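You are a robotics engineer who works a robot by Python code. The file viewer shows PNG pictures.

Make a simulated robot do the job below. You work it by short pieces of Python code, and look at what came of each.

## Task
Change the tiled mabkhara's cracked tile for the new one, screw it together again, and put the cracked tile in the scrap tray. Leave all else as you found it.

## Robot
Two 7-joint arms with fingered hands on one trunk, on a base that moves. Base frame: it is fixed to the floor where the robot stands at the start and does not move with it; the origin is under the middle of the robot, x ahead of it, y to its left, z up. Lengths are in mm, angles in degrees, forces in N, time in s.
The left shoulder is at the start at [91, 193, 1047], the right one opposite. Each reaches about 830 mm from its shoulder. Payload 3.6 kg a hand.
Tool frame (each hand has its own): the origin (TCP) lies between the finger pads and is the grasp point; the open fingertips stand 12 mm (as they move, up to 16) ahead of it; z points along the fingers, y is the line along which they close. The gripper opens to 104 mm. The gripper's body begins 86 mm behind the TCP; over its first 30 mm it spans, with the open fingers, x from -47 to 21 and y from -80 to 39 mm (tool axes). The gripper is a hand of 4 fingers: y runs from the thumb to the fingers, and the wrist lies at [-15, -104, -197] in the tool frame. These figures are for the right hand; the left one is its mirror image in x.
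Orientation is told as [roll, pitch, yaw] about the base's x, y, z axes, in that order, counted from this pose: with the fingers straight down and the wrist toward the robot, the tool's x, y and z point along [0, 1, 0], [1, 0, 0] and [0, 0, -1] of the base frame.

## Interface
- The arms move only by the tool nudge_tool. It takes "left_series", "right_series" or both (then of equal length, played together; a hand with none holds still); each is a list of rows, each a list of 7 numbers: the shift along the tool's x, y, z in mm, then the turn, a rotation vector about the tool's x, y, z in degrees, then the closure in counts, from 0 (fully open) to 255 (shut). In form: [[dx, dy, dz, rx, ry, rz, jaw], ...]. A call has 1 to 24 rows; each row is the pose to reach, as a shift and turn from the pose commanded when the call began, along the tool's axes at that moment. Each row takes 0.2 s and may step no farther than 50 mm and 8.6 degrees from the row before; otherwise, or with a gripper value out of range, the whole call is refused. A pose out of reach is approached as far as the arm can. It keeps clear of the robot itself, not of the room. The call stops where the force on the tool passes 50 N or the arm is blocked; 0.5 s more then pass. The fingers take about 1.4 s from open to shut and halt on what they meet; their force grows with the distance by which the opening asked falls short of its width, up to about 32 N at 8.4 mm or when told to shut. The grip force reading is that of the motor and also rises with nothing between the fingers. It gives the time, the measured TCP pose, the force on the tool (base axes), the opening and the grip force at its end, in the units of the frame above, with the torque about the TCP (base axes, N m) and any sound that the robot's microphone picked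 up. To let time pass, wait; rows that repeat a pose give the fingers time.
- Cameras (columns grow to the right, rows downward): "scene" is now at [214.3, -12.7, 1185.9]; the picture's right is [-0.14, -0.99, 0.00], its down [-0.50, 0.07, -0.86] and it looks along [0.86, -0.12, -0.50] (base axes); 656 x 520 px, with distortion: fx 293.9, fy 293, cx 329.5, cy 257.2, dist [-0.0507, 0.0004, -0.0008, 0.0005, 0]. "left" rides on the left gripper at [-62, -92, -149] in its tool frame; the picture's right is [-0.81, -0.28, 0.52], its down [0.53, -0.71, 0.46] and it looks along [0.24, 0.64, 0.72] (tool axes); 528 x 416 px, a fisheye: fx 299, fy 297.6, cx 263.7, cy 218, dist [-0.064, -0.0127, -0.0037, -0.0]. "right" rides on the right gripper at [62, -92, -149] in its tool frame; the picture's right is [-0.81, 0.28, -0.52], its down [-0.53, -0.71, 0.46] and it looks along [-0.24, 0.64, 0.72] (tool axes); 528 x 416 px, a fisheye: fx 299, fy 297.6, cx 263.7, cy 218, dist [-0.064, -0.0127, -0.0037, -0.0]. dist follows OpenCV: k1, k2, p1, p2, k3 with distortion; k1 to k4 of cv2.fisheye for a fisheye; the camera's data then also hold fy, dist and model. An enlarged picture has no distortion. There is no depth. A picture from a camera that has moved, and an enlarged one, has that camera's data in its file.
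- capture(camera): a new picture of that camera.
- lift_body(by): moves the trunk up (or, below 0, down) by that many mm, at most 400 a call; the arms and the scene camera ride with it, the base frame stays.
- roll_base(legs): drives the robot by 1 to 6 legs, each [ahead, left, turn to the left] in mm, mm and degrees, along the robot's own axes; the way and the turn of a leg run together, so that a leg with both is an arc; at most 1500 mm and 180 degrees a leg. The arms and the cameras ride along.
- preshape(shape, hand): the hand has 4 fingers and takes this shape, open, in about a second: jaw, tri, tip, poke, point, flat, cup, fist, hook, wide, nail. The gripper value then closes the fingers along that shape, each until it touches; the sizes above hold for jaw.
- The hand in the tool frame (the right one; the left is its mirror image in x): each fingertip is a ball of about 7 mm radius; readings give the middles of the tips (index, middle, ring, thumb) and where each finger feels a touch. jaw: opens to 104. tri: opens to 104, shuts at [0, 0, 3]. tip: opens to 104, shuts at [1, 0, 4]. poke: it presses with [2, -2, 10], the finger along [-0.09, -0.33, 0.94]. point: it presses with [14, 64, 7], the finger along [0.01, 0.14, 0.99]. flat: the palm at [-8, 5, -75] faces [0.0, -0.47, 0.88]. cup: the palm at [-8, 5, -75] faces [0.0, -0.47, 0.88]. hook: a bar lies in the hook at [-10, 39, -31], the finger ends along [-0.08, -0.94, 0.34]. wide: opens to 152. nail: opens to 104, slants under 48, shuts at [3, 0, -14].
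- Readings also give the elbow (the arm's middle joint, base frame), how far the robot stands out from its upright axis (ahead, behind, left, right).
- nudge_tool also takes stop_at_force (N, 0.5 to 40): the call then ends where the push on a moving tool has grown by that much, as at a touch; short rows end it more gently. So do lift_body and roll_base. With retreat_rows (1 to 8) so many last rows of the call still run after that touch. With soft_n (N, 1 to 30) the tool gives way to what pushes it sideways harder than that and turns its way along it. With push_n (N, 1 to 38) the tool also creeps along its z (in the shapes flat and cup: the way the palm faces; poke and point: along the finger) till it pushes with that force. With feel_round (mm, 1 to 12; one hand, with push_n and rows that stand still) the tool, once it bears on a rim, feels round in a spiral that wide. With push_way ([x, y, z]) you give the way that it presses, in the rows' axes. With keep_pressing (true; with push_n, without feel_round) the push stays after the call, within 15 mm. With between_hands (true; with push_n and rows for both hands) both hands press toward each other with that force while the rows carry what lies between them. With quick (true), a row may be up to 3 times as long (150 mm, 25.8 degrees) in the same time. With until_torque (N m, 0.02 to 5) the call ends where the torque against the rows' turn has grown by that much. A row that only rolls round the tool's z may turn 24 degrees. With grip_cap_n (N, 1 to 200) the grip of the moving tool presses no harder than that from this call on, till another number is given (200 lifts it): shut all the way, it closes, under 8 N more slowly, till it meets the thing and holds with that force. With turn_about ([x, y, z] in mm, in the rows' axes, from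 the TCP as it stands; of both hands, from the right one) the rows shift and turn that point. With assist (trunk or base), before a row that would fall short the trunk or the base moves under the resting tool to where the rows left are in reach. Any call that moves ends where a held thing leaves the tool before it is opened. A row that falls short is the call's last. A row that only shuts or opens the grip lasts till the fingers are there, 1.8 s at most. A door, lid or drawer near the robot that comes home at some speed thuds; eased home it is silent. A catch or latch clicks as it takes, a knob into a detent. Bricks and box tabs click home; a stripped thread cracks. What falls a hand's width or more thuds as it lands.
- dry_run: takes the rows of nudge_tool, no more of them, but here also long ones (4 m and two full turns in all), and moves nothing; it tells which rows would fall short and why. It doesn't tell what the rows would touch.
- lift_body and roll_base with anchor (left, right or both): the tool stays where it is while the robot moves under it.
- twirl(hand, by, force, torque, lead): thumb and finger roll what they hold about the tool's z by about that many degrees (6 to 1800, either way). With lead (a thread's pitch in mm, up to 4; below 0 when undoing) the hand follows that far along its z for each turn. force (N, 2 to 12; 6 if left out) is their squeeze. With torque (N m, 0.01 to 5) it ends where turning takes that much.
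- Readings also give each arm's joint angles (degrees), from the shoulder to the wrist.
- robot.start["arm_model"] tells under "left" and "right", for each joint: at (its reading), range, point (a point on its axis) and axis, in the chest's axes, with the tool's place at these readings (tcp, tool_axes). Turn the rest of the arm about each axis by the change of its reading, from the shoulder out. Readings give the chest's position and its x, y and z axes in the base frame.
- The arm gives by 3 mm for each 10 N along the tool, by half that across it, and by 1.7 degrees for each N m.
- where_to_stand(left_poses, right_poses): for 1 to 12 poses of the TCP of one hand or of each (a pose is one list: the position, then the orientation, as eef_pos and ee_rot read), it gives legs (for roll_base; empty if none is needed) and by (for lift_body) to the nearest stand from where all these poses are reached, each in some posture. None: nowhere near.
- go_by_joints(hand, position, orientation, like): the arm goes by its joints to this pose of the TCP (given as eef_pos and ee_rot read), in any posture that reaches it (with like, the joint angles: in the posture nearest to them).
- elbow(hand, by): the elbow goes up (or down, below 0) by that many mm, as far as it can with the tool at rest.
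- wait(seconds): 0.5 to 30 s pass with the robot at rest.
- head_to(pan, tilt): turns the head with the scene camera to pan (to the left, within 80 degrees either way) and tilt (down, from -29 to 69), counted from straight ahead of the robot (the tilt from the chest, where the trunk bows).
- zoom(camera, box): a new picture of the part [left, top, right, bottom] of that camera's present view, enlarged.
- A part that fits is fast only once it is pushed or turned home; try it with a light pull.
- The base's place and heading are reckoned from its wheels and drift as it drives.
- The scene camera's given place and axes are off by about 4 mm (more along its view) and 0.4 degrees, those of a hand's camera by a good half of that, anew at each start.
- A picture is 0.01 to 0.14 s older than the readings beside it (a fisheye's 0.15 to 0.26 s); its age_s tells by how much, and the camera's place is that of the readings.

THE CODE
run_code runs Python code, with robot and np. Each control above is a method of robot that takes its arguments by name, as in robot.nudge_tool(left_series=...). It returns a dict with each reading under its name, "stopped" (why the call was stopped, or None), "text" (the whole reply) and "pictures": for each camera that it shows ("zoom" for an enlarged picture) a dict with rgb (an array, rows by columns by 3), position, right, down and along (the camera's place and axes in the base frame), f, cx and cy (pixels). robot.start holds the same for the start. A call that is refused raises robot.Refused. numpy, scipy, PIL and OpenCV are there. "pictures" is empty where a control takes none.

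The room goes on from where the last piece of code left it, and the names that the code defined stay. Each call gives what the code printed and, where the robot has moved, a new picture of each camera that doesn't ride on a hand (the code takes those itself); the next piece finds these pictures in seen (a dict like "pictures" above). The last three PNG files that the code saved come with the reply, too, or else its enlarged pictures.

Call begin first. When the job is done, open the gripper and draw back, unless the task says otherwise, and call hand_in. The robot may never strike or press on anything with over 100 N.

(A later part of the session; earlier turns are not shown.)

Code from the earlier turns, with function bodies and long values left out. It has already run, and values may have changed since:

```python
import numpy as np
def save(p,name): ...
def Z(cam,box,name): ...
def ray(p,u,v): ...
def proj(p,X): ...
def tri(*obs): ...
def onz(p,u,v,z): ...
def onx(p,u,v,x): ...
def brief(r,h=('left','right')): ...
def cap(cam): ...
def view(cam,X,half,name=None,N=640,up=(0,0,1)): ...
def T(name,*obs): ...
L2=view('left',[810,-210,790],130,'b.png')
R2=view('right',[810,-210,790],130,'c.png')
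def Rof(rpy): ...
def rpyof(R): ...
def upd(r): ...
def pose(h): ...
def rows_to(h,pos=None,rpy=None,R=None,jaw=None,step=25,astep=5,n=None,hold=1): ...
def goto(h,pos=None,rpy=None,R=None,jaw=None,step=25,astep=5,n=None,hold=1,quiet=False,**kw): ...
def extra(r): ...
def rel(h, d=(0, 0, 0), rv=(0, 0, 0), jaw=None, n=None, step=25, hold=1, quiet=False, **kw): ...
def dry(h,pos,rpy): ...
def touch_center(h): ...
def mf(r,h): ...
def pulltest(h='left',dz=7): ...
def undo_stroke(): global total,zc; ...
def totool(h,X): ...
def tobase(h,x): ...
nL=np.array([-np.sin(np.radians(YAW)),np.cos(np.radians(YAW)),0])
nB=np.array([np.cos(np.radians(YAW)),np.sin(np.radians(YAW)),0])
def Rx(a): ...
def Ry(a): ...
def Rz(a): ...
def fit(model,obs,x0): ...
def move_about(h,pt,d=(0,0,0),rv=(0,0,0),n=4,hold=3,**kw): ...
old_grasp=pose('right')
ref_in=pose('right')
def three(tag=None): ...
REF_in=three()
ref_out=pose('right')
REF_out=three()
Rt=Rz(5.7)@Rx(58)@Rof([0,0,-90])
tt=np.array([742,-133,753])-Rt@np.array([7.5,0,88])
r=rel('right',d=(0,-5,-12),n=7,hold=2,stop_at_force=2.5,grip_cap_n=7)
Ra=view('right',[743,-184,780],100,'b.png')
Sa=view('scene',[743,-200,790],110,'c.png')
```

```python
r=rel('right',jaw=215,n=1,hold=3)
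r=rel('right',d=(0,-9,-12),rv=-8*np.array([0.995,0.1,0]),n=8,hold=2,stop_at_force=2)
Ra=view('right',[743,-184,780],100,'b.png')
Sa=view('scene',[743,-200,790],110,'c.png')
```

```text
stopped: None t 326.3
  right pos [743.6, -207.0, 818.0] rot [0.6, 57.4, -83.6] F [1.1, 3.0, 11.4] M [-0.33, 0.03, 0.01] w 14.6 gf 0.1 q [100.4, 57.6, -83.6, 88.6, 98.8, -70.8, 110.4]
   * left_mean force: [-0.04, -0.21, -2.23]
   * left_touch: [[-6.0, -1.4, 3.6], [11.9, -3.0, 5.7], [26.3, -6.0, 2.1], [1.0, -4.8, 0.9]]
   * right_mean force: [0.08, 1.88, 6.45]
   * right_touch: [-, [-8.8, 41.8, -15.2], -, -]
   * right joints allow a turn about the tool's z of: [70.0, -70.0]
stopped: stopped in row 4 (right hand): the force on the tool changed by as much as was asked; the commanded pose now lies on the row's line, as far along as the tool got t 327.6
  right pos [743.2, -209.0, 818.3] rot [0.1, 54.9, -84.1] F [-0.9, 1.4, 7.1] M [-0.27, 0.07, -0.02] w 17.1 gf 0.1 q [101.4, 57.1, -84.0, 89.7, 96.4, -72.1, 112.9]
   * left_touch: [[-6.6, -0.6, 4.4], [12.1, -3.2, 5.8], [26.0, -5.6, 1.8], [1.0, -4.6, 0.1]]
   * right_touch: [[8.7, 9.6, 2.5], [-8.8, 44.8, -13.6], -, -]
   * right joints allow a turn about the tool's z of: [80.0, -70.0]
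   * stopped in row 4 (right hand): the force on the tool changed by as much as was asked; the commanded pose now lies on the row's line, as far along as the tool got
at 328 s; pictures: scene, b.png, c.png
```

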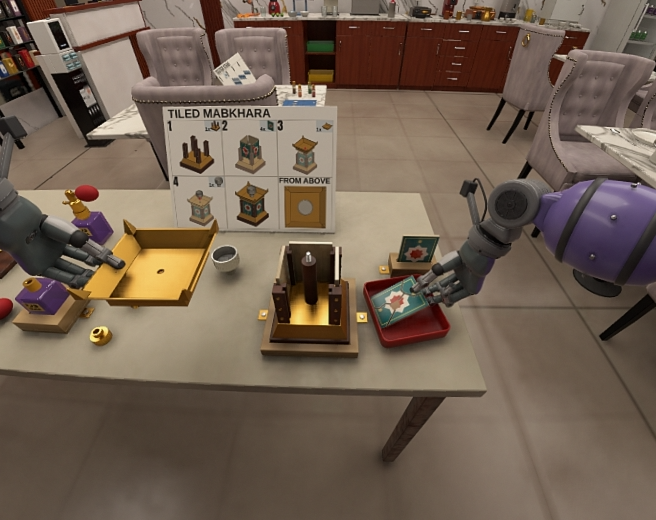

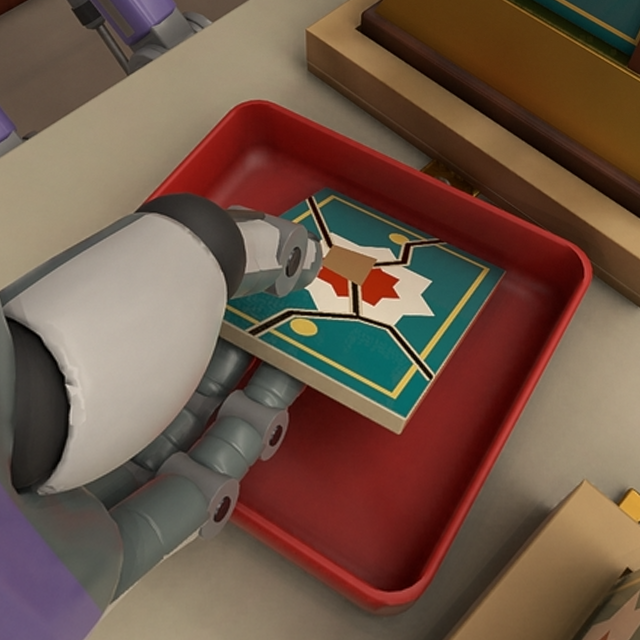

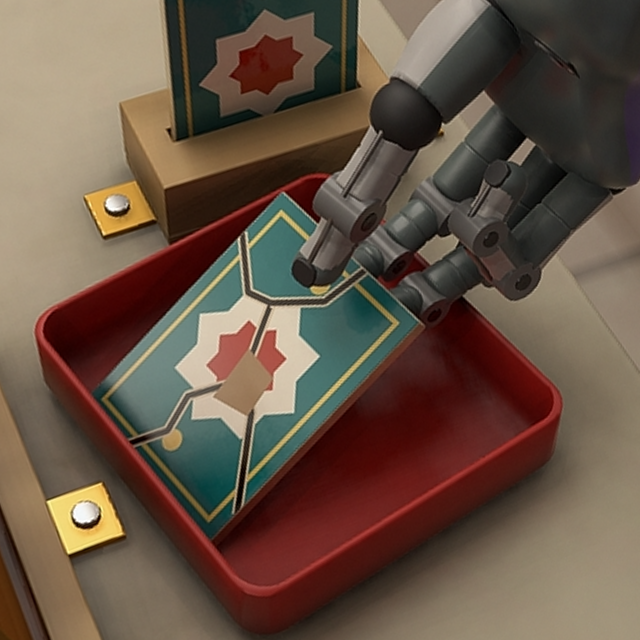

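```python
ax=np.array([0.995,0.1,0])
tipR=tobase('right',[0,15,3])
r=move_about('right',tipR,d=(0,2,2),rv=-12*ax,n=5,hold=2,jaw=208)
tipR=tobase('right',[0,16,3])
r=move_about('right',tipR,d=(0,2,-3),rv=-15*ax,n=8,hold=2,stop_at_force=2)
r=rel('right',d=(0,1,-14),n=8,hold=2,stop_at_force=1.5)
Ra=view('right',[743,-184,780],100,'b.png')
Sa=view('scene',[743,-200,790],110,'c.png')
```

```text
stopped: None t 330.0
  right pos [743.1, -204.6, 815.6] rot [0.0, 42.8, -84.2] F [0.3, 0.3, 0.2] M [0.03, 0.02, 0.01] w 18.0 gf 0.0 q [105.1, 54.2, -87.2, 95.4, 84.7, -77.7, 125.1]
   * left_mean force: [0.11, 0.1, -1.98]
   * left_touch: [[-5.8, -1.0, 4.4], [11.7, -2.9, 5.4], [26.1, -6.4, 1.7], [0.8, -5.2, 1.3]]
   * right_mean force: [-0.6, -0.05, -0.13]
   * right joints allow a turn about the tool's z of: [90.0, -70.0]
stopped: None t 332.1
  right pos [740.0, -199.1, 808.7] rot [0.2, 27.9, -84.3] F [0.7, -0.3, -0.5] M [-0.03, -0.06, -0.01] w 18.1 gf 0.1 q [108.1, 47.6, -91.5, 98.7, 73.6, -87.3, 136.9]
   * left_mean force: [0.01, -0.04, -2.2]
   * left_touch: [[-5.9, -1.1, 4.3], [12.5, -3.2, 6.3], [25.3, -5.7, 2.1], [0.2, -5.3, 1.2]]
   * right_mean force: [0.03, -0.35, 0.08]
   * right_touch: [[9.3, 15.0, -4.8], -, -, -]
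   * right joints allow a turn about the tool's z of: [70.0, -90.0]
stopped: stopped in row 9 (right hand): the force on the tool changed by as much as was asked; the commanded pose now lies on the row's line, as far along as the tool got t 334.5
  right pos [741.2, -197.0, 795.1] rot [0.1, 27.9, -84.3] F [-0.8, 0.5, 0.5] M [-0.01, 0.0, 0.01] w 17.3 gf 0.1 q [108.2, 47.2, -93.6, 98.0, 73.3, -85.3, 137.2]
   * left_touch: [[-6.4, -1.0, 3.6], [12.1, -2.4, 6.5], [25.9, -6.4, 1.5], [0.4, -5.2, 0.7]]
   * right_touch: [[9.9, 17.3, -9.6], [-7.9, 46.6, -17.9], -, -]
   * right joints allow a turn about the tool's z of: [70.0, -90.0]
   * stopped in row 9 (right hand): the force on the tool changed by as much as was asked; the commanded pose now lies on the row's line, as far along as the tool got
at 335 s; pictures: scene, b.png, c.png
```

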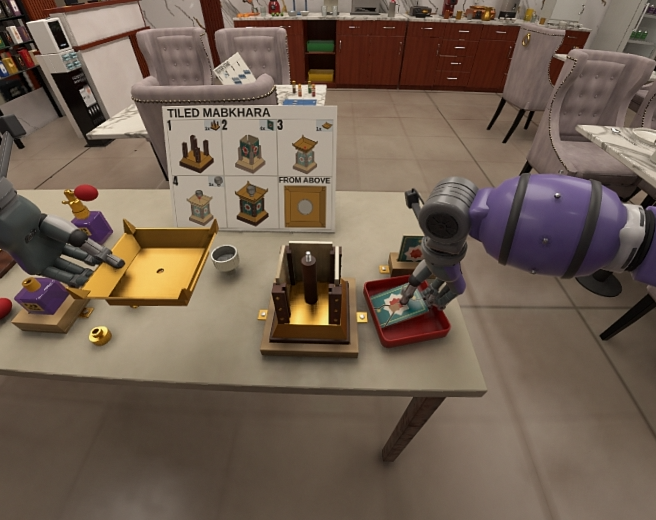

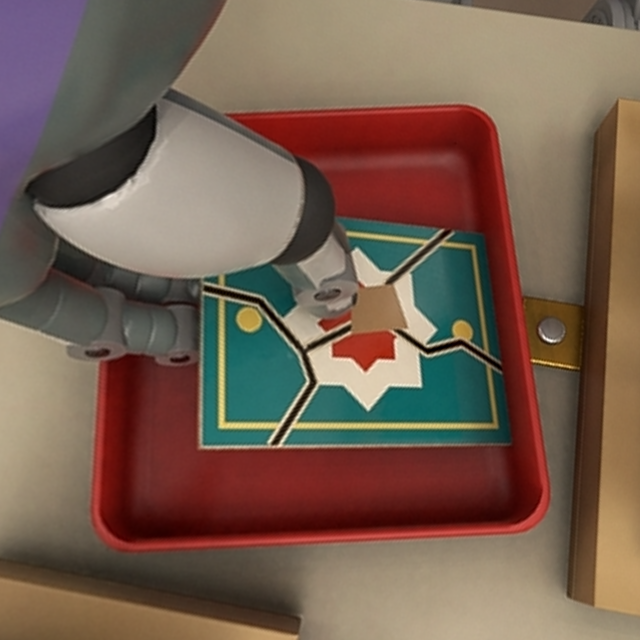

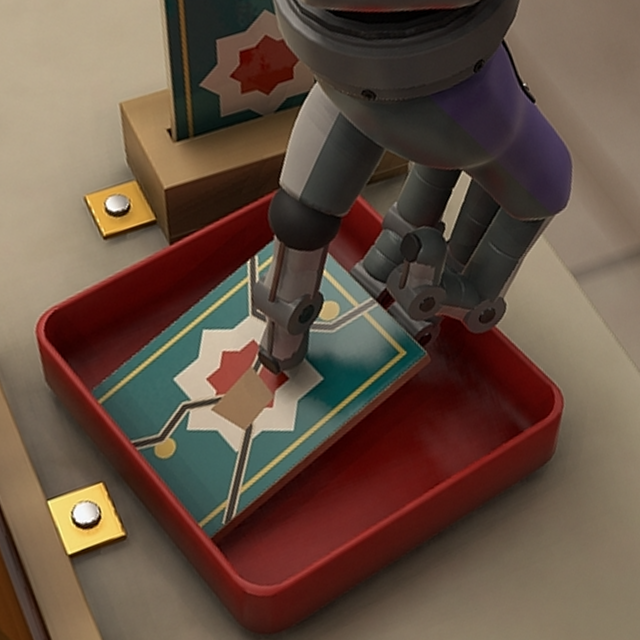

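```python
r=rel('right',d=(0,-8,7),n=5,hold=0,stop_at_force=3)
r=rel('right',d=(1,-16,13),n=10,hold=2,stop_at_force=3)
Sa=view('scene',[743,-200,790],110,'c.png')
Ra=view('right',[743,-184,780],100,'b.png')
```

```text
stopped: None t 335.9
  right pos [742.7, -206.7, 802.0] rot [0.1, 27.9, -84.3] F [0.1, -0.6, -0.5] M [-0.01, 0.0, -0.02] w 17.9 gf 0.0 q [108.8, 48.4, -93.1, 98.3, 73.9, -85.8, 136.0]
   * left_touch: [[-6.2, -1.2, 3.6], [11.7, -2.9, 5.9], [26.0, -5.8, 2.1], [-0.9, -4.1, 0.5]]
   * right_touch: [[8.6, 12.3, -1.6], -, -, -]
   * right joints allow a turn about the tool's z of: [70.0, -90.0]
stopped: None t 338.6
  right pos [742.1, -222.2, 816.9] rot [0.2, 27.9, -84.3] F [0.7, -0.4, -0.1] M [-0.02, 0.0, 0.02] w 17.9 gf 0.1 q [109.7, 50.8, -92.1, 98.9, 74.8, -86.8, 133.9]
   * left_mean force: [0.04, 0.02, -2.29]
   * left_touch: [[-5.5, -0.7, 4.3], [11.7, -2.6, 6.0], [24.6, -5.2, 2.6], [0.0, -4.8, 1.1]]
   * right_mean force: [-0.07, 0.23, 0.29]
   * right joints allow a turn about the tool's z of: [70.0, -90.0]
at 339 s; pictures: scene, c.png, b.png
```

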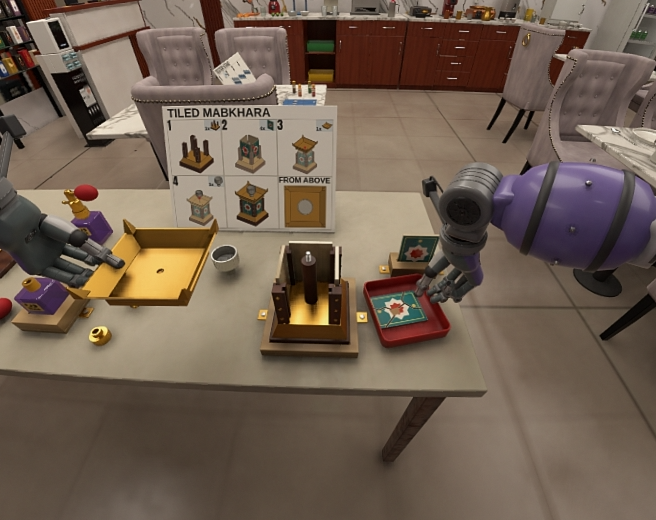

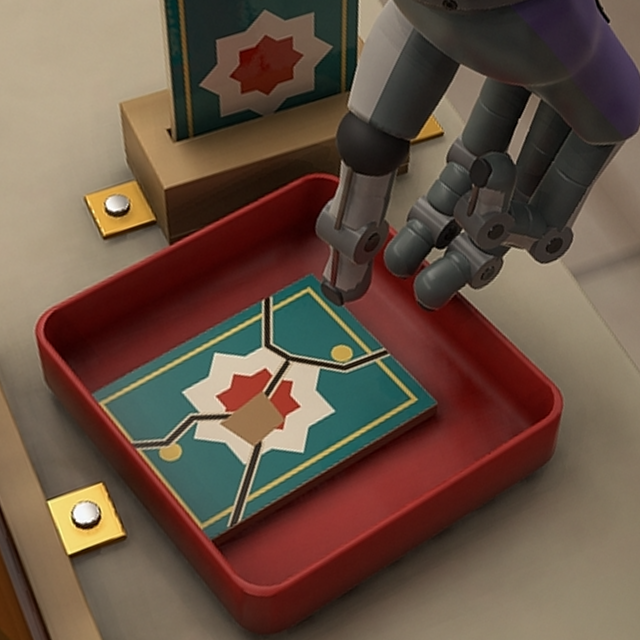

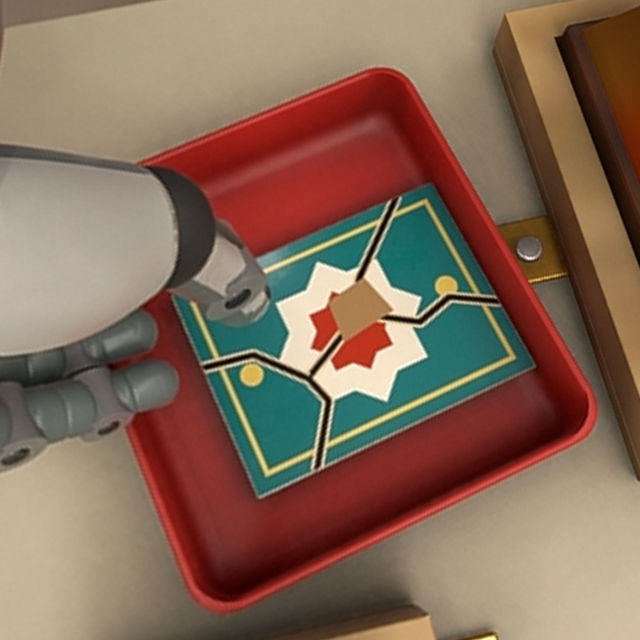

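```python
r=rel('right',d=(0,0,110),n=6,hold=0,quiet=True)
r=goto('right',[840,-245,930],[0,0,-6.6],astep=6,hold=3,jaw=200)
Rn1=view('right',[858,-240,830],70,'b.png')
r=goto('right',[857,-247,885],[0,0,-6.6],step=12,hold=3)
Rn2=view('right',[858,-240,830],70,'a.png')
Sa=view('scene',[858,-240,840],70,'c.png')
```

```text
stopped: None t 343.6
  right pos [840.0, -245.2, 928.6] rot [-0.1, 0.0, -6.3] F [0.3, 0.9, -1.3] M [-0.01, -0.03, -0.03] w 21.3 gf 0.0 q [119.9, 54.0, -90.6, 98.6, 58.9, -66.8, 57.5]
   * left_mean force: [0.03, 0.22, -2.38]
   * left_touch: [[-6.0, 0.0, 3.9], [11.7, -2.5, 6.2], [26.6, -6.1, 3.0], [-0.3, -5.2, 0.7]]
   * right_mean force: [0.04, 0.11, 0.23]
   * right joints allow a turn about the tool's z of: [120.0, -110.0]
stopped: None t 345.1
  right pos [857.6, -244.5, 885.4] rot [-0.1, 0.1, -6.8] F [-0.4, -0.4, 0.2] M [-0.04, 0.01, 0.01] w 21.4 gf 0.0 q [116.6, 51.0, -93.4, 93.1, 55.9, -61.3, 58.8]
   * left_mean force: [0.3, 0.2, -2.19]
   * left_touch: [[-5.8, -0.3, 4.6], [12.3, -3.3, 6.1], [26.2, -5.8, 1.5], [1.0, -4.8, 0.9]]
   * right_mean force: [-0.23, 0.25, -0.3]
   * right joints allow a turn about the tool's z of: [110.0, -100.0]
at 345 s; pictures: scene, b.png, a.png, c.png
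```

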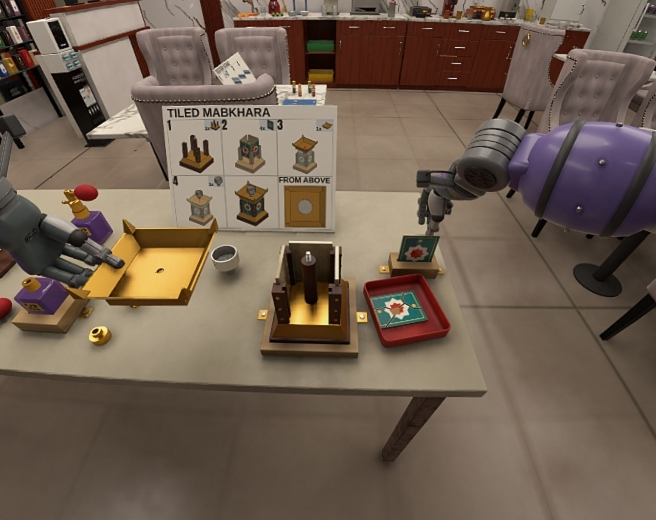

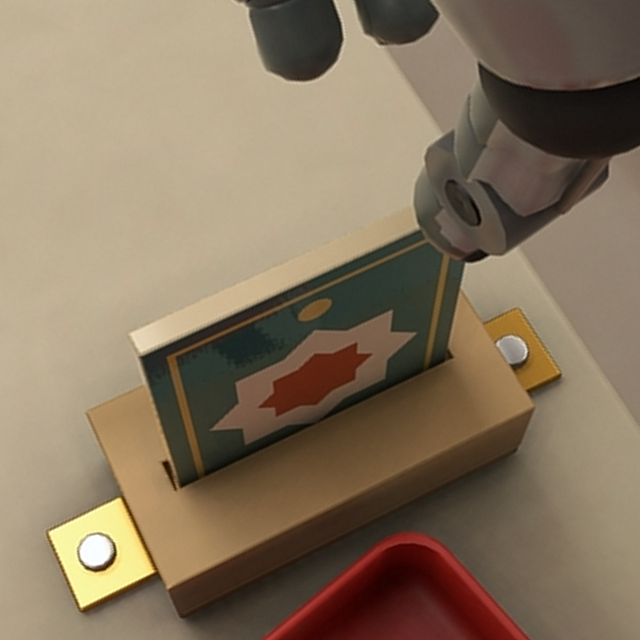

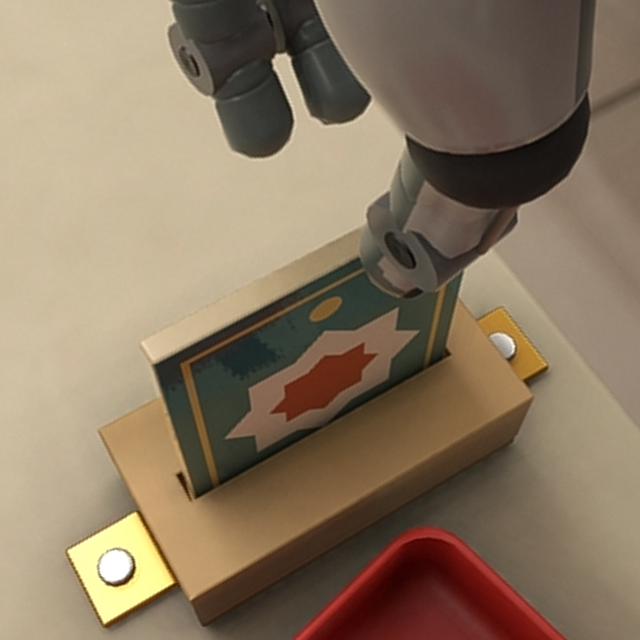

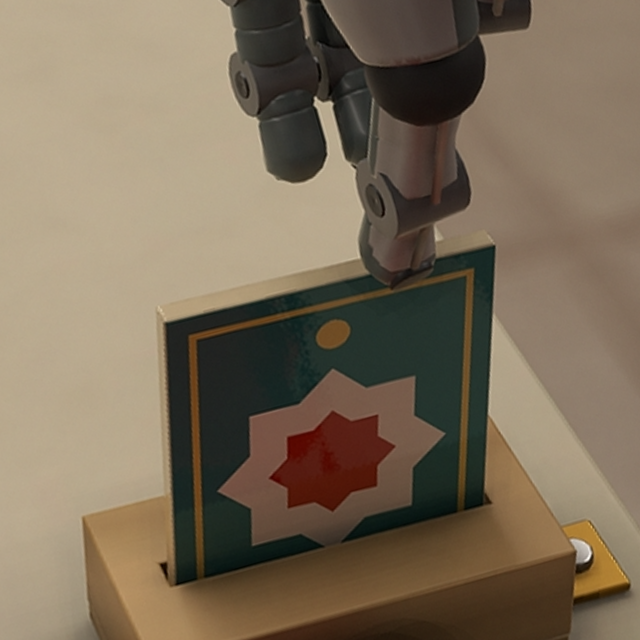

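```python
def ray_tool(p,uv,ps,yplane):
    o,d=ray(p,*uv); o=ps[1].T@(o-ps[0]); d=ps[1].T@d
    return (o+d*(yplane-o[1])/d[1]).round(1)
print('old TL in tool',ray_tool(REF_in[1],(54,177),ref_in,-3))
print('old BL in tool (out)',[ray_tool(REF_out[1],(154,452),ref_out,y) for y in (-3,-5,-7)])
A=T('TL',(Rn2,155,364),(R2,250,135)); T('TL',(Rn2,155,364),(Rn1,142,356)); T('TL',(Rn2,155,364),(Sa,166,322)); T('TL',(Rn2,155,364),(L2,192,177))
print(onz(Rn2,155,364,853),onz(Rn2,360,259,853),onz(Rn1,142,356,853),onz(Rn1,420,230,853),onz(Sa,166,322,853),onz(Sa,495,246,853))
print('old TL at grasp',old_grasp[0]+old_grasp[1]@ray_tool(REF_in[1],(54,177),ref_in,-3))
```

```text
old TL in tool [45.  -3.  -5.4]
old BL in tool (out) [array([41.1, -3. , 98.8]), array([41.6, -5. , 93.3]), array([42. , -7. , 87.8])]
TL [ 856.9 -199.8  859.4] [1.3, 1.3]
TL [ 845.3 -196.9  885.1] [0.9, 0.9]
TL [ 859.8 -203.1  852. ] [1.0, 1.0]
TL [ 860.9 -202.   853.2] [1.0, 1.0]
[ 859.9 -202.1  853. ] [ 854.3 -247.3  853. ] [ 861.1 -200.4  853. ] [ 854.3 -262.3  853. ] [ 858.2 -203.5  853. ] [ 848.7 -278.4  853. ]
old TL at grasp [702.9040694   36.75140954 913.39475579]
at 345 s; pictures: none, as the robot has not moved
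```

```python
r=goto('right',[858,-246.8,868],[0,0,-6.8],step=6,hold=2,quiet=True)
r=goto('right',[858,-246.8,849],[0,0,-6.8],step=2.5,hold=2,stop_at_force=1.5)
Rn=view('right',[858,-240,830],70,'b.png')
r=rel('right',jaw=222,n=1,hold=2)
r=rel('right',jaw=255,n=1,hold=4,grip_cap_n=12); print(r['right_fingertips'])
Rn3=view('right',[858,-240,830],70,'a.png')
Sa=view('scene',[858,-240,840],70,'c.png')
```

```text
stopped: None t 348.4
  right pos [860.6, -245.3, 848.9] rot [-0.1, 0.1, -6.8] F [0.4, -0.1, -0.5] M [0.0, 0.0, 0.03] w 21.4 gf 0.1 q [112.4, 49.9, -93.8, 91.0, 52.4, -57.9, 60.4]
   * left_mean force: [0.39, -0.63, -2.47]
   * left_touch: [[-6.6, 0.4, 3.8], [11.2, -2.5, 6.6], [26.2, -5.9, 2.3], [0.8, -5.1, 1.0]]
   * right_mean force: [0.04, 0.07, -0.3]
   * right joints allow a turn about the tool's z of: [110.0, -90.0]
stopped: None t 349.6
  right pos [860.7, -245.5, 848.9] rot [0.0, 0.1, -6.8] F [0.1, 0.6, 0.9] M [0.02, -0.02, -0.03] w 14.4 gf 0.1 q [112.5, 50.0, -93.8, 91.0, 52.4, -57.9, 60.4]
   * left_mean force: [-0.09, -0.04, -2.35]
   * left_touch: [[-6.7, 0.6, 4.3], [12.3, -2.6, 5.8], [26.3, -5.4, 2.1], [1.5, -5.2, 1.0]]
   * right_mean force: [-0.18, 0.24, 0.01]
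   * right joints allow a turn about the tool's z of: [110.0, -90.0]
stopped: None t 351.7
  right pos [860.2, -245.2, 848.5] rot [0.0, 0.1, -6.8] F [-1.8, 0.8, 0.4] M [0.02, 0.02, 0.0] w 2.9 gf 11.7 q [112.4, 50.0, -93.8, 91.0, 52.4, -57.9, 60.4]
   * left_mean force: [-0.16, 0.11, -2.36]
   * left_touch: [[-6.1, 0.6, 4.0], [12.3, -3.2, 5.9], [26.1, -6.1, 2.1], [1.6, -4.5, 0.8]]
   * right_mean force: [-1.17, 0.38, 0.27]
   * right_touch: [[8.0, 0.2, 3.0], [-9.6, -0.2, 3.1], -, [-0.4, -5.7, 2.8]]
   * right joints allow a turn about the tool's z of: [110.0, -90.0]
[[8.0, 4.7, 2.7], [-9.9, 5.2, 3.5], [-25.1, -6.5, -63.8], [0.6, -11.2, 2.8]]
at 352 s; pictures: scene, b.png, a.png, c.png
```

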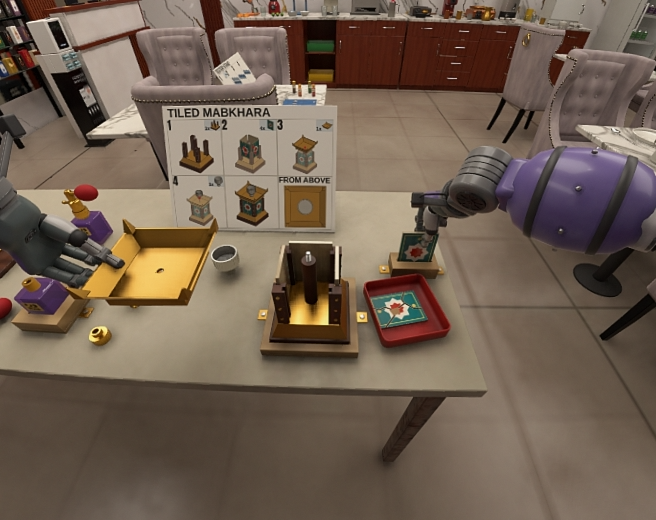

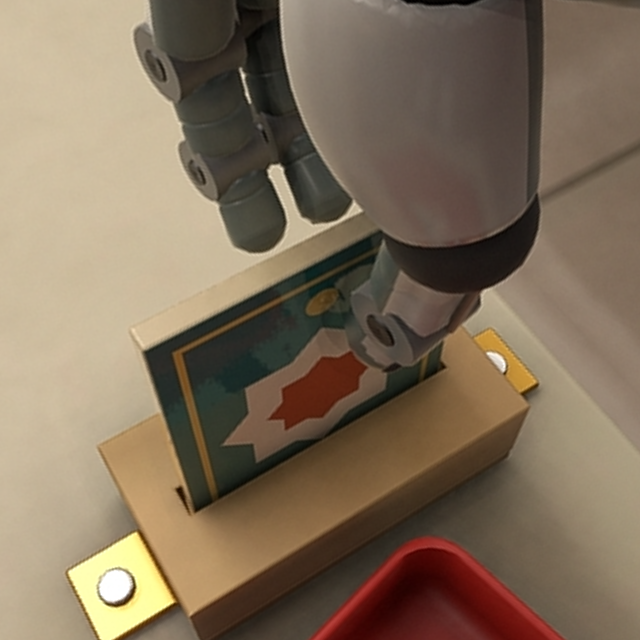

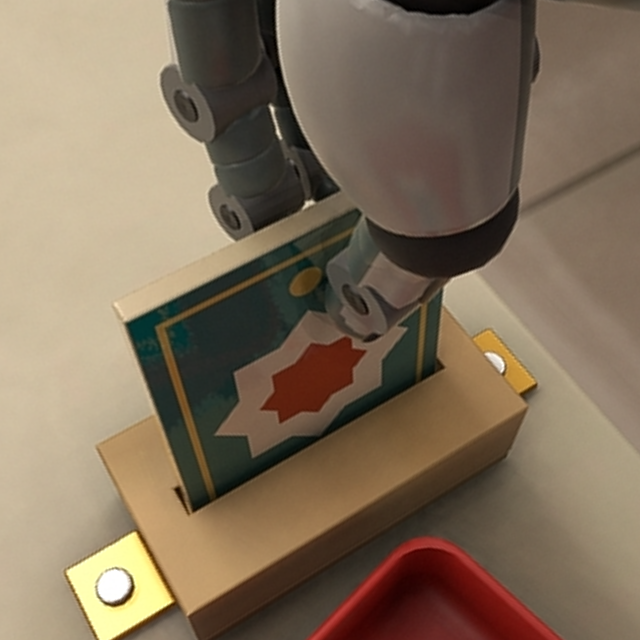

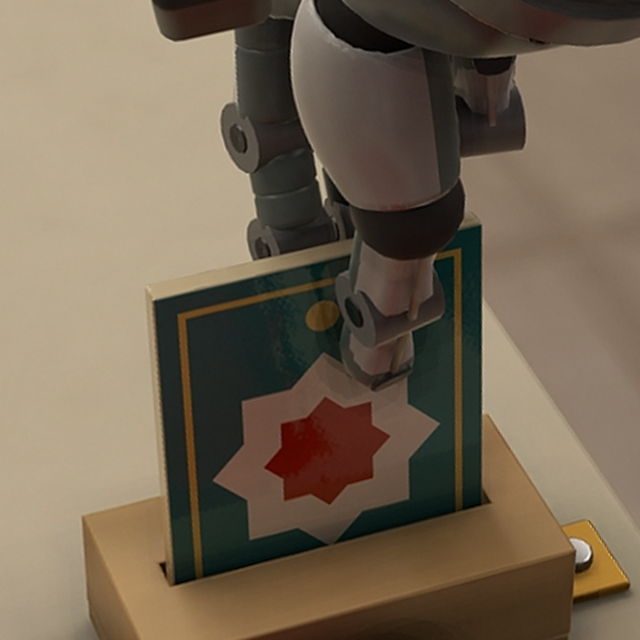

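```python
print(ray_tool(Rn3,(126,321),pose('right'),-5.7), ray_tool(Rn3,(356,207),pose('right'),-5.7))
print(totool('right',T('TL',(Rn3,126,321),(Sa,154,300))))
```

```text
[ 45.5  -5.7 -18.4] [ -1.2  -5.7 -18.7]
TL [ 869.1 -203.9  851.3] [1.7, 1.7]
[42.1  3.9 -2.8]
at 352 s; pictures: none, as the robot has not moved
```

```python
r=rel('right',jaw=205,n=1,hold=2,quiet=True)
r=rel('right',d=(-3,0,11.5),n=5,hold=2)
r=rel('right',jaw=255,n=1,hold=4,grip_cap_n=12); print(r['right_fingertips'])
Rn3=view('right',[858,-240,830],70,'a.png')
Sa=view('scene',[858,-240,840],70,'c.png')
```

```text
stopped: None t 354.8
  right pos [853.8, -246.9, 859.5] rot [0.0, 0.1, -6.8] F [0.3, -0.2, 1.3] M [0.02, -0.02, 0.04] w 22.3 gf 0.0 q [113.3, 51.0, -93.2, 92.8, 53.1, -59.3, 60.1]
   * left_mean force: [0.35, 0.2, -2.84]
   * left_touch: [[-4.9, 0.1, 3.9], [11.6, -3.1, 5.7], [25.8, -6.3, 1.7], [1.2, -5.3, 1.7]]
   * right_mean force: [-0.19, -0.27, -0.2]
   * right joints allow a turn about the tool's z of: [110.0, -100.0]
stopped: None t 356.8
  right pos [853.9, -246.8, 859.4] rot [-0.1, 0.1, -6.8] F [-0.5, 0.0, -0.8] M [-0.02, 0.0, 0.01] w 1.1 gf 11.8 q [113.3, 51.0, -93.2, 92.7, 53.1, -59.3, 60.1]
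   * left_mean force: [-0.01, -0.23, -2.39]
   * left_touch: [[-6.5, 0.5, 3.5], [12.1, -1.3, 6.6], [27.1, -6.0, 1.0], [0.8, -4.9, 0.8]]
   * right_mean force: [-0.02, 0.18, 0.16]
   * right_touch: [[8.2, 2.2, 3.2], [-9.3, 2.2, 3.6], -, [0.7, -4.1, 3.0]]
   * right joints allow a turn about the tool's z of: [110.0, -100.0]
[[9.3, 7.3, 4.1], [-9.7, 6.3, 4.0], [-24.8, -7.3, -61.9], [-0.1, -8.9, 3.1]]
at 357 s; pictures: scene, a.png, c.png
```

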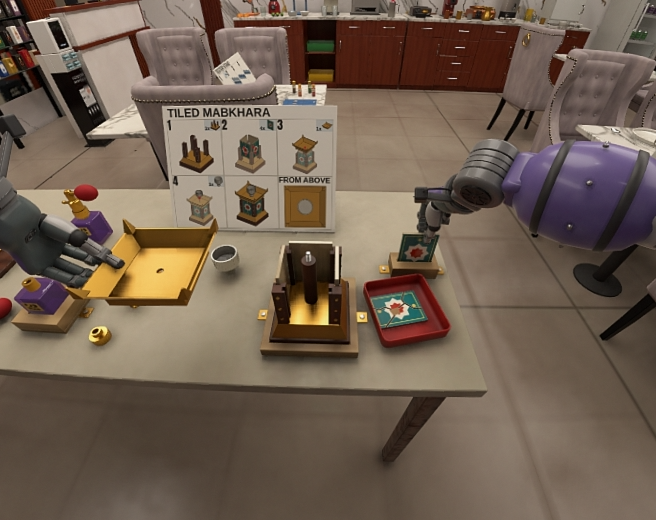

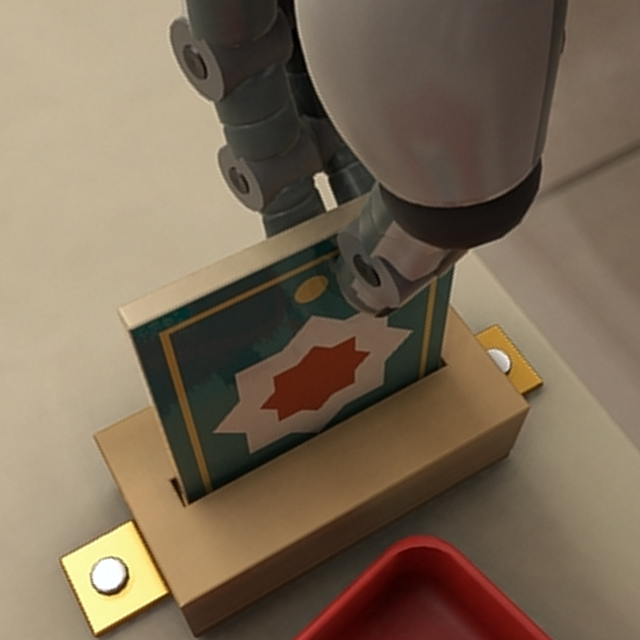

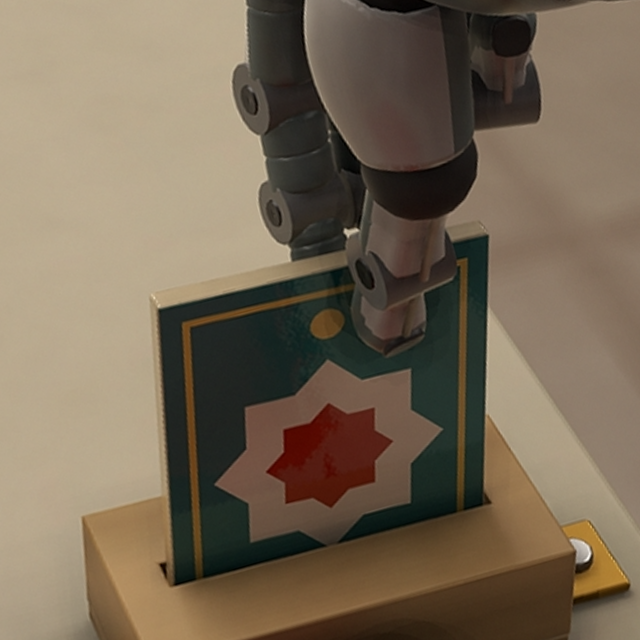

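```python
print(ray_tool(Rn3,(132,328),pose('right'),-3.8))
r=rel('right',d=(0,0,45),n=12,hold=1,stop_at_force=5)
if not r['stopped']:
    r=rel('right',d=(0,0,125),n=8,hold=0,quiet=True)
    r=goto('right',[703,-9,1035],[0,0,-6.4],step=18,hold=2)
    r=goto('right',[704,-9,1005],[0,0,-6.4],step=6,hold=3)
    NOW=three()
```

```text
[ 47.7  -3.8 -11.6]
stopped: None t 359.9
  right pos [855.3, -246.5, 905.2] rot [-0.1, 0.1, -6.8] F [0.0, -0.1, -1.2] M [-0.03, -0.03, 0.04] w 1.2 gf 12.1 q [117.7, 51.7, -91.8, 94.1, 57.4, -63.6, 57.6]
   * left_touch: [[-5.8, 0.5, 3.8], [12.6, -2.5, 5.8], [27.3, -5.2, 0.7], [0.8, -5.6, 0.6]]
   * right_touch: [[9.6, 2.1, 2.8], [-9.7, 0.4, 3.7], -, [0.5, -4.2, 2.6]]
   * right joints allow a turn about the tool's z of: [110.0, -100.0]
stopped: None t 365.6
  right pos [701.3, -9.1, 1038.8] rot [0.5, 0.0, -6.5] F [1.0, -0.2, -1.1] M [0.0, -0.02, -0.06] w 0.0 gf 12.5 q [133.7, 25.3, -85.0, 118.4, 69.0, -98.8, 96.4]
   * left_mean force: [0.19, 0.14, -2.05]
   * left_touch: [[-6.5, -0.1, 3.9], [11.6, -2.6, 6.7], [26.9, -5.9, 1.2], [0.6, -4.7, 0.5]]
   * right_mean force: [-0.3, 0.19, -0.76]
   * right_touch: [[8.4, 3.1, 3.9], [-7.3, 1.6, 2.9], -, [0.0, -4.9, 3.2]]
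   * right joints allow a turn about the tool's z of: [120.0, -230.0]
stopped: None t 367.7
  right pos [704.0, -9.2, 1004.1] rot [-0.1, 0.0, -6.5] F [-0.7, -1.0, -0.1] M [0.0, 0.04, 0.01] w 0.5 gf 12.0 q [130.1, 25.3, -87.9, 119.5, 64.3, -97.4, 97.9]
   * left_mean force: [0.01, 0.29, -2.6]
   * left_touch: [[-6.2, 0.6, 4.6], [12.4, -1.7, 5.6], [27.1, -5.6, 0.9], [1.5, -5.2, 0.4]]
   * right_mean force: [0.34, -0.08, -0.93]
   * right_touch: [[9.6, 2.3, 3.7], [-9.9, 0.2, 2.8], -, [-1.2, -5.0, 2.5]]
   * right joints allow a turn about the tool's z of: [120.0, -240.0]
at 368 s; pictures: scene, a.png, b.png, c.png
```

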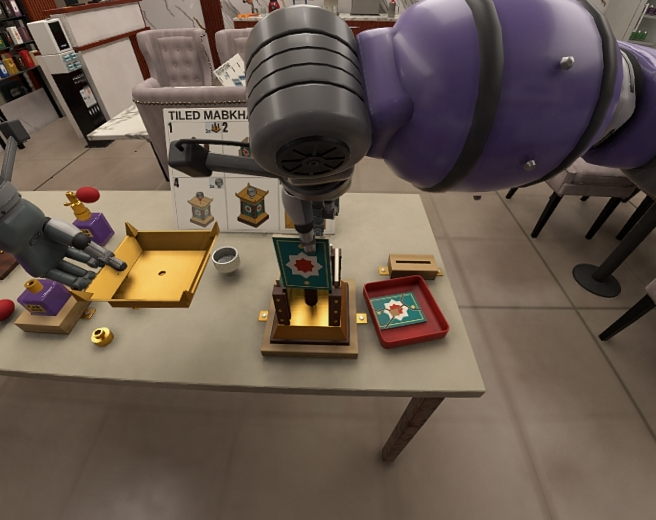

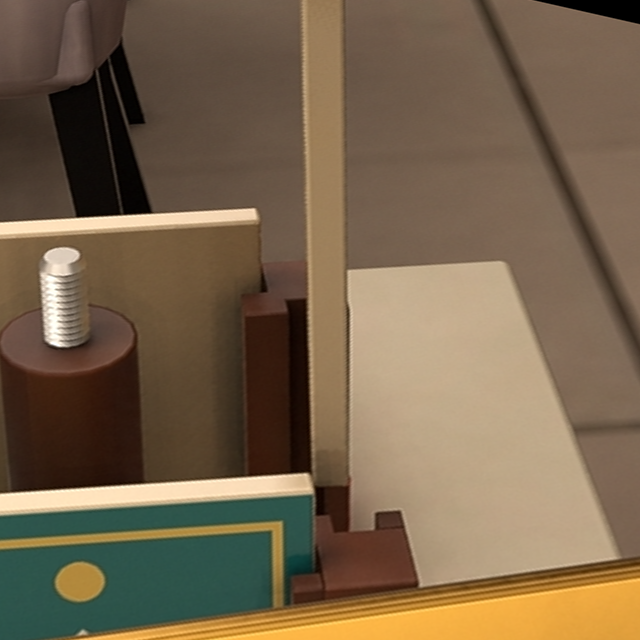

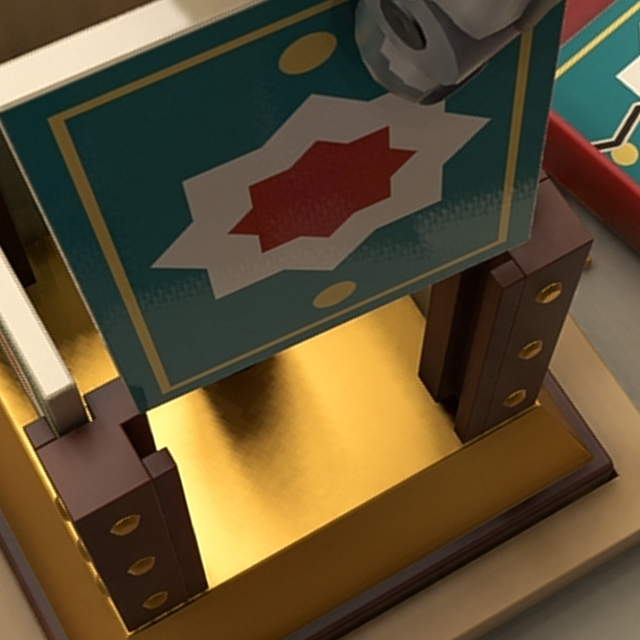

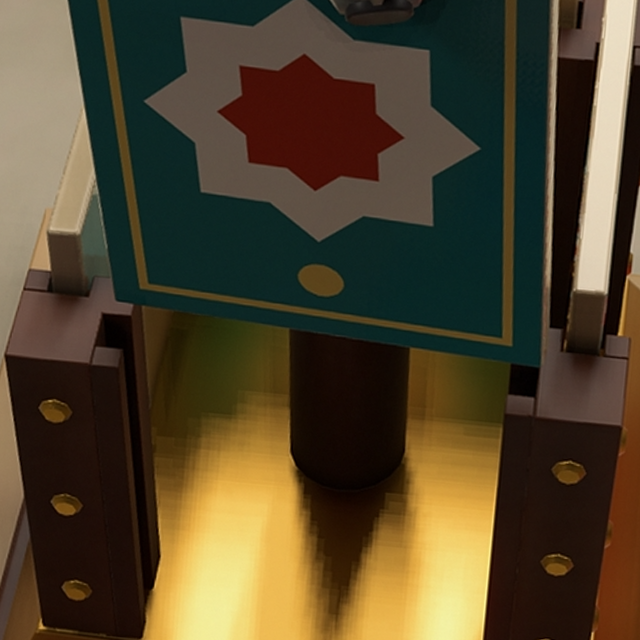

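```python
cen=tobase('right',[10,-1,40])
r=move_about('right',cen,d=(0,0,-4),rv=(0,0,6),n=6,hold=4)
NOW=three()
```

```text
stopped: None t 369.8
  right pos [705.7, -8.6, 997.8] rot [-0.3, 0.1, -0.7] F [-0.5, -0.3, -1.0] M [-0.01, 0.0, -0.04] w 0.4 gf 11.7 q [129.2, 27.2, -87.9, 120.5, 63.1, -93.8, 92.4]
   * left_mean force: [0.18, 0.25, -2.29]
   * left_touch: [[-6.2, 0.0, 3.9], [11.7, -1.7, 5.6], [27.2, -5.9, 1.6], [1.2, -4.8, 1.5]]
   * right_mean force: [0.14, -0.17, -0.84]
   * right_touch: [[9.3, 2.2, 3.9], [-9.8, -0.1, 2.2], -, [-0.7, -4.9, 3.2]]
   * right joints allow a turn about the tool's z of: [130.0, -230.0]
at 370 s; pictures: scene, a.png, b.png, c.png
```

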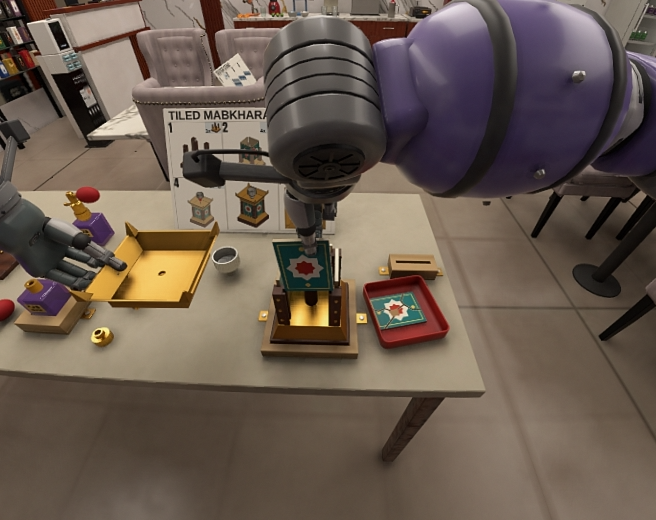

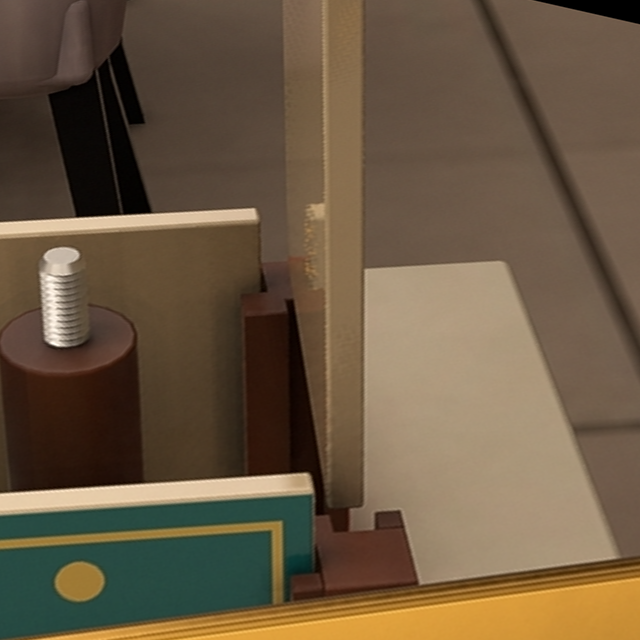

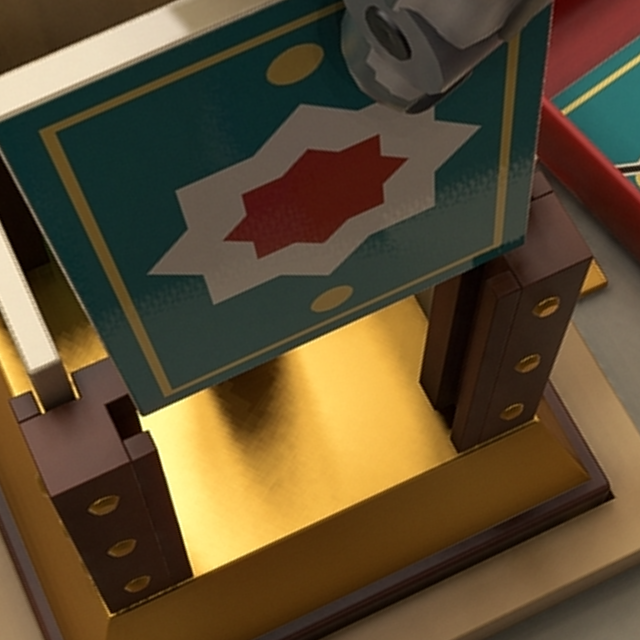

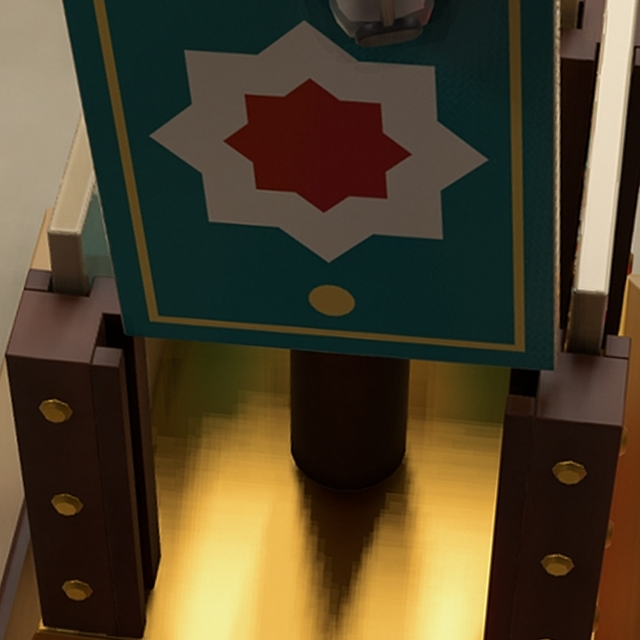

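```python
cen=tobase('right',[8,-1,3])
r=move_about('right',cen,d=-0.9*nB+np.array([0,0,-2]),rv=2*nB+np.array([0,0,0.7]),n=4,hold=5)
NOW=three()
```

```text
stopped: None t 371.8
  right pos [704.1, -9.1, 996.3] rot [1.7, -0.6, 0.4] F [0.3, -0.3, -1.3] M [0.0, 0.01, 0.0] w 1.3 gf 12.2 q [128.2, 28.9, -87.6, 122.1, 61.6, -91.8, 92.4]
   * left_mean force: [-0.16, -0.28, -2.35]
   * left_touch: [[-6.4, 0.5, 4.2], [11.5, -1.8, 6.4], [26.5, -6.0, 2.7], [1.3, -5.2, 1.2]]
   * right_mean force: [-0.15, 0.33, -0.65]
   * right_touch: [[8.7, 1.5, 3.4], [-10.1, -0.9, 2.5], -, [-2.1, -4.9, 3.0]]
   * right joints allow a turn about the tool's z of: [130.0, -230.0]
at 372 s; pictures: scene, a.png, b.png, c.png
```

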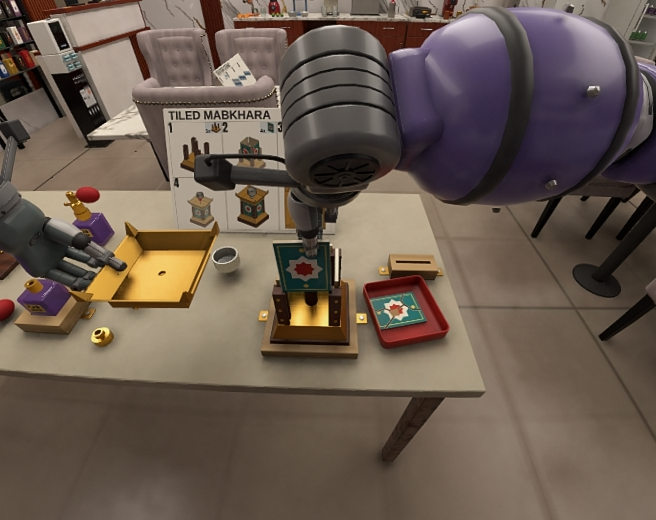

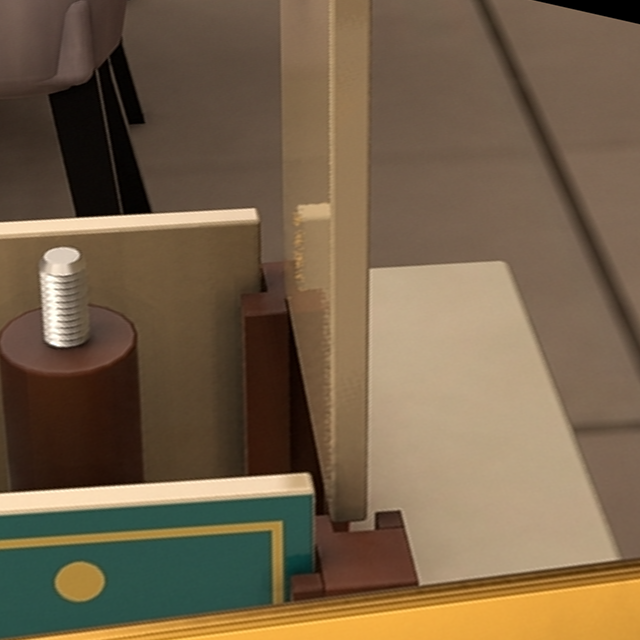

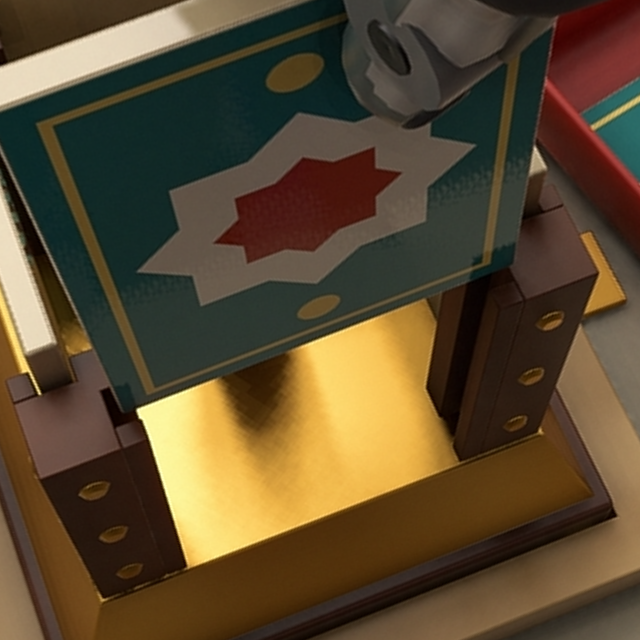

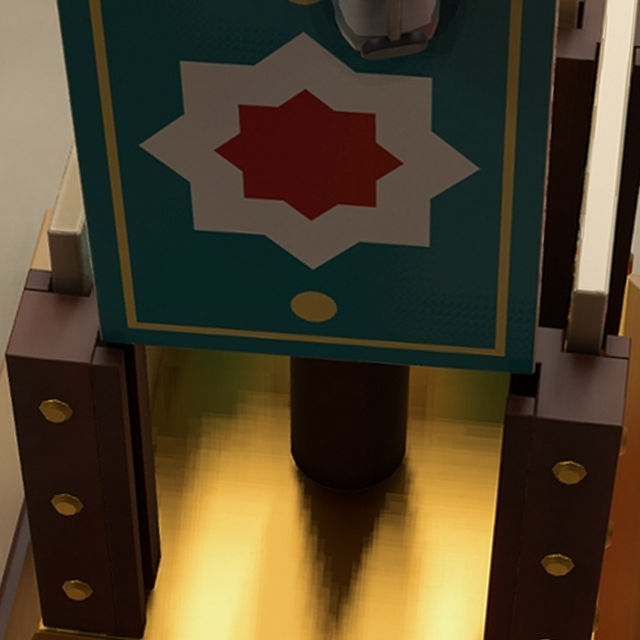

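```python
cen=tobase('right',[8,-1,3])
r=move_about('right',cen,d=-0.6*nB-0.6*nL+np.array([0,0,-1]),rv=np.array([0,0,-0.4]),n=2,hold=3)
r=rel('right',d=(0,0,-12),n=14,hold=2,stop_at_force=1.5)
NOW=three()
```

```text
stopped: None t 372.8
  right pos [704.1, -9.3, 995.7] rot [1.6, -0.6, -0.2] F [0.7, 0.2, -1.4] M [-0.04, 0.04, 0.01] w 1.9 gf 11.9 q [128.2, 28.7, -87.6, 122.2, 61.5, -92.3, 93.0]
   * left_mean force: [-0.29, -0.04, -2.39]
   * left_touch: [[-6.3, 0.5, 4.0], [12.5, -1.8, 5.9], [26.6, -6.3, 2.4], [1.3, -5.6, 0.7]]
   * right_mean force: [-0.11, -0.17, -0.81]
   * right_touch: [[9.1, 2.3, 3.3], [-9.9, 0.9, 3.1], -, [-2.0, -5.1, 2.3]]
   * right joints allow a turn about the tool's z of: [130.0, -230.0]
stopped: None t 376.2
  right pos [704.2, -10.5, 984.0] rot [1.7, -0.3, -0.2] F [-0.7, -0.3, 0.0] M [-0.01, -0.01, -0.02] w 1.4 gf 12.1 q [127.1, 29.0, -89.2, 122.5, 60.0, -91.0, 93.8]
   * left_mean force: [0.38, 0.34, -2.81]
   * left_touch: [[-5.5, -0.3, 3.7], [12.8, -1.6, 5.6], [27.2, -6.5, 0.8], [0.5, -5.0, 0.7]]
   * right_mean force: [0.34, -0.38, -0.48]
   * right_touch: [[9.8, 2.0, 2.8], [-7.6, -0.7, 3.2], -, [-2.5, -4.6, 3.4]]
   * right joints allow a turn about the tool's z of: [130.0, -240.0]
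at 376 s; pictures: scene, a.png, b.png, c.png
```

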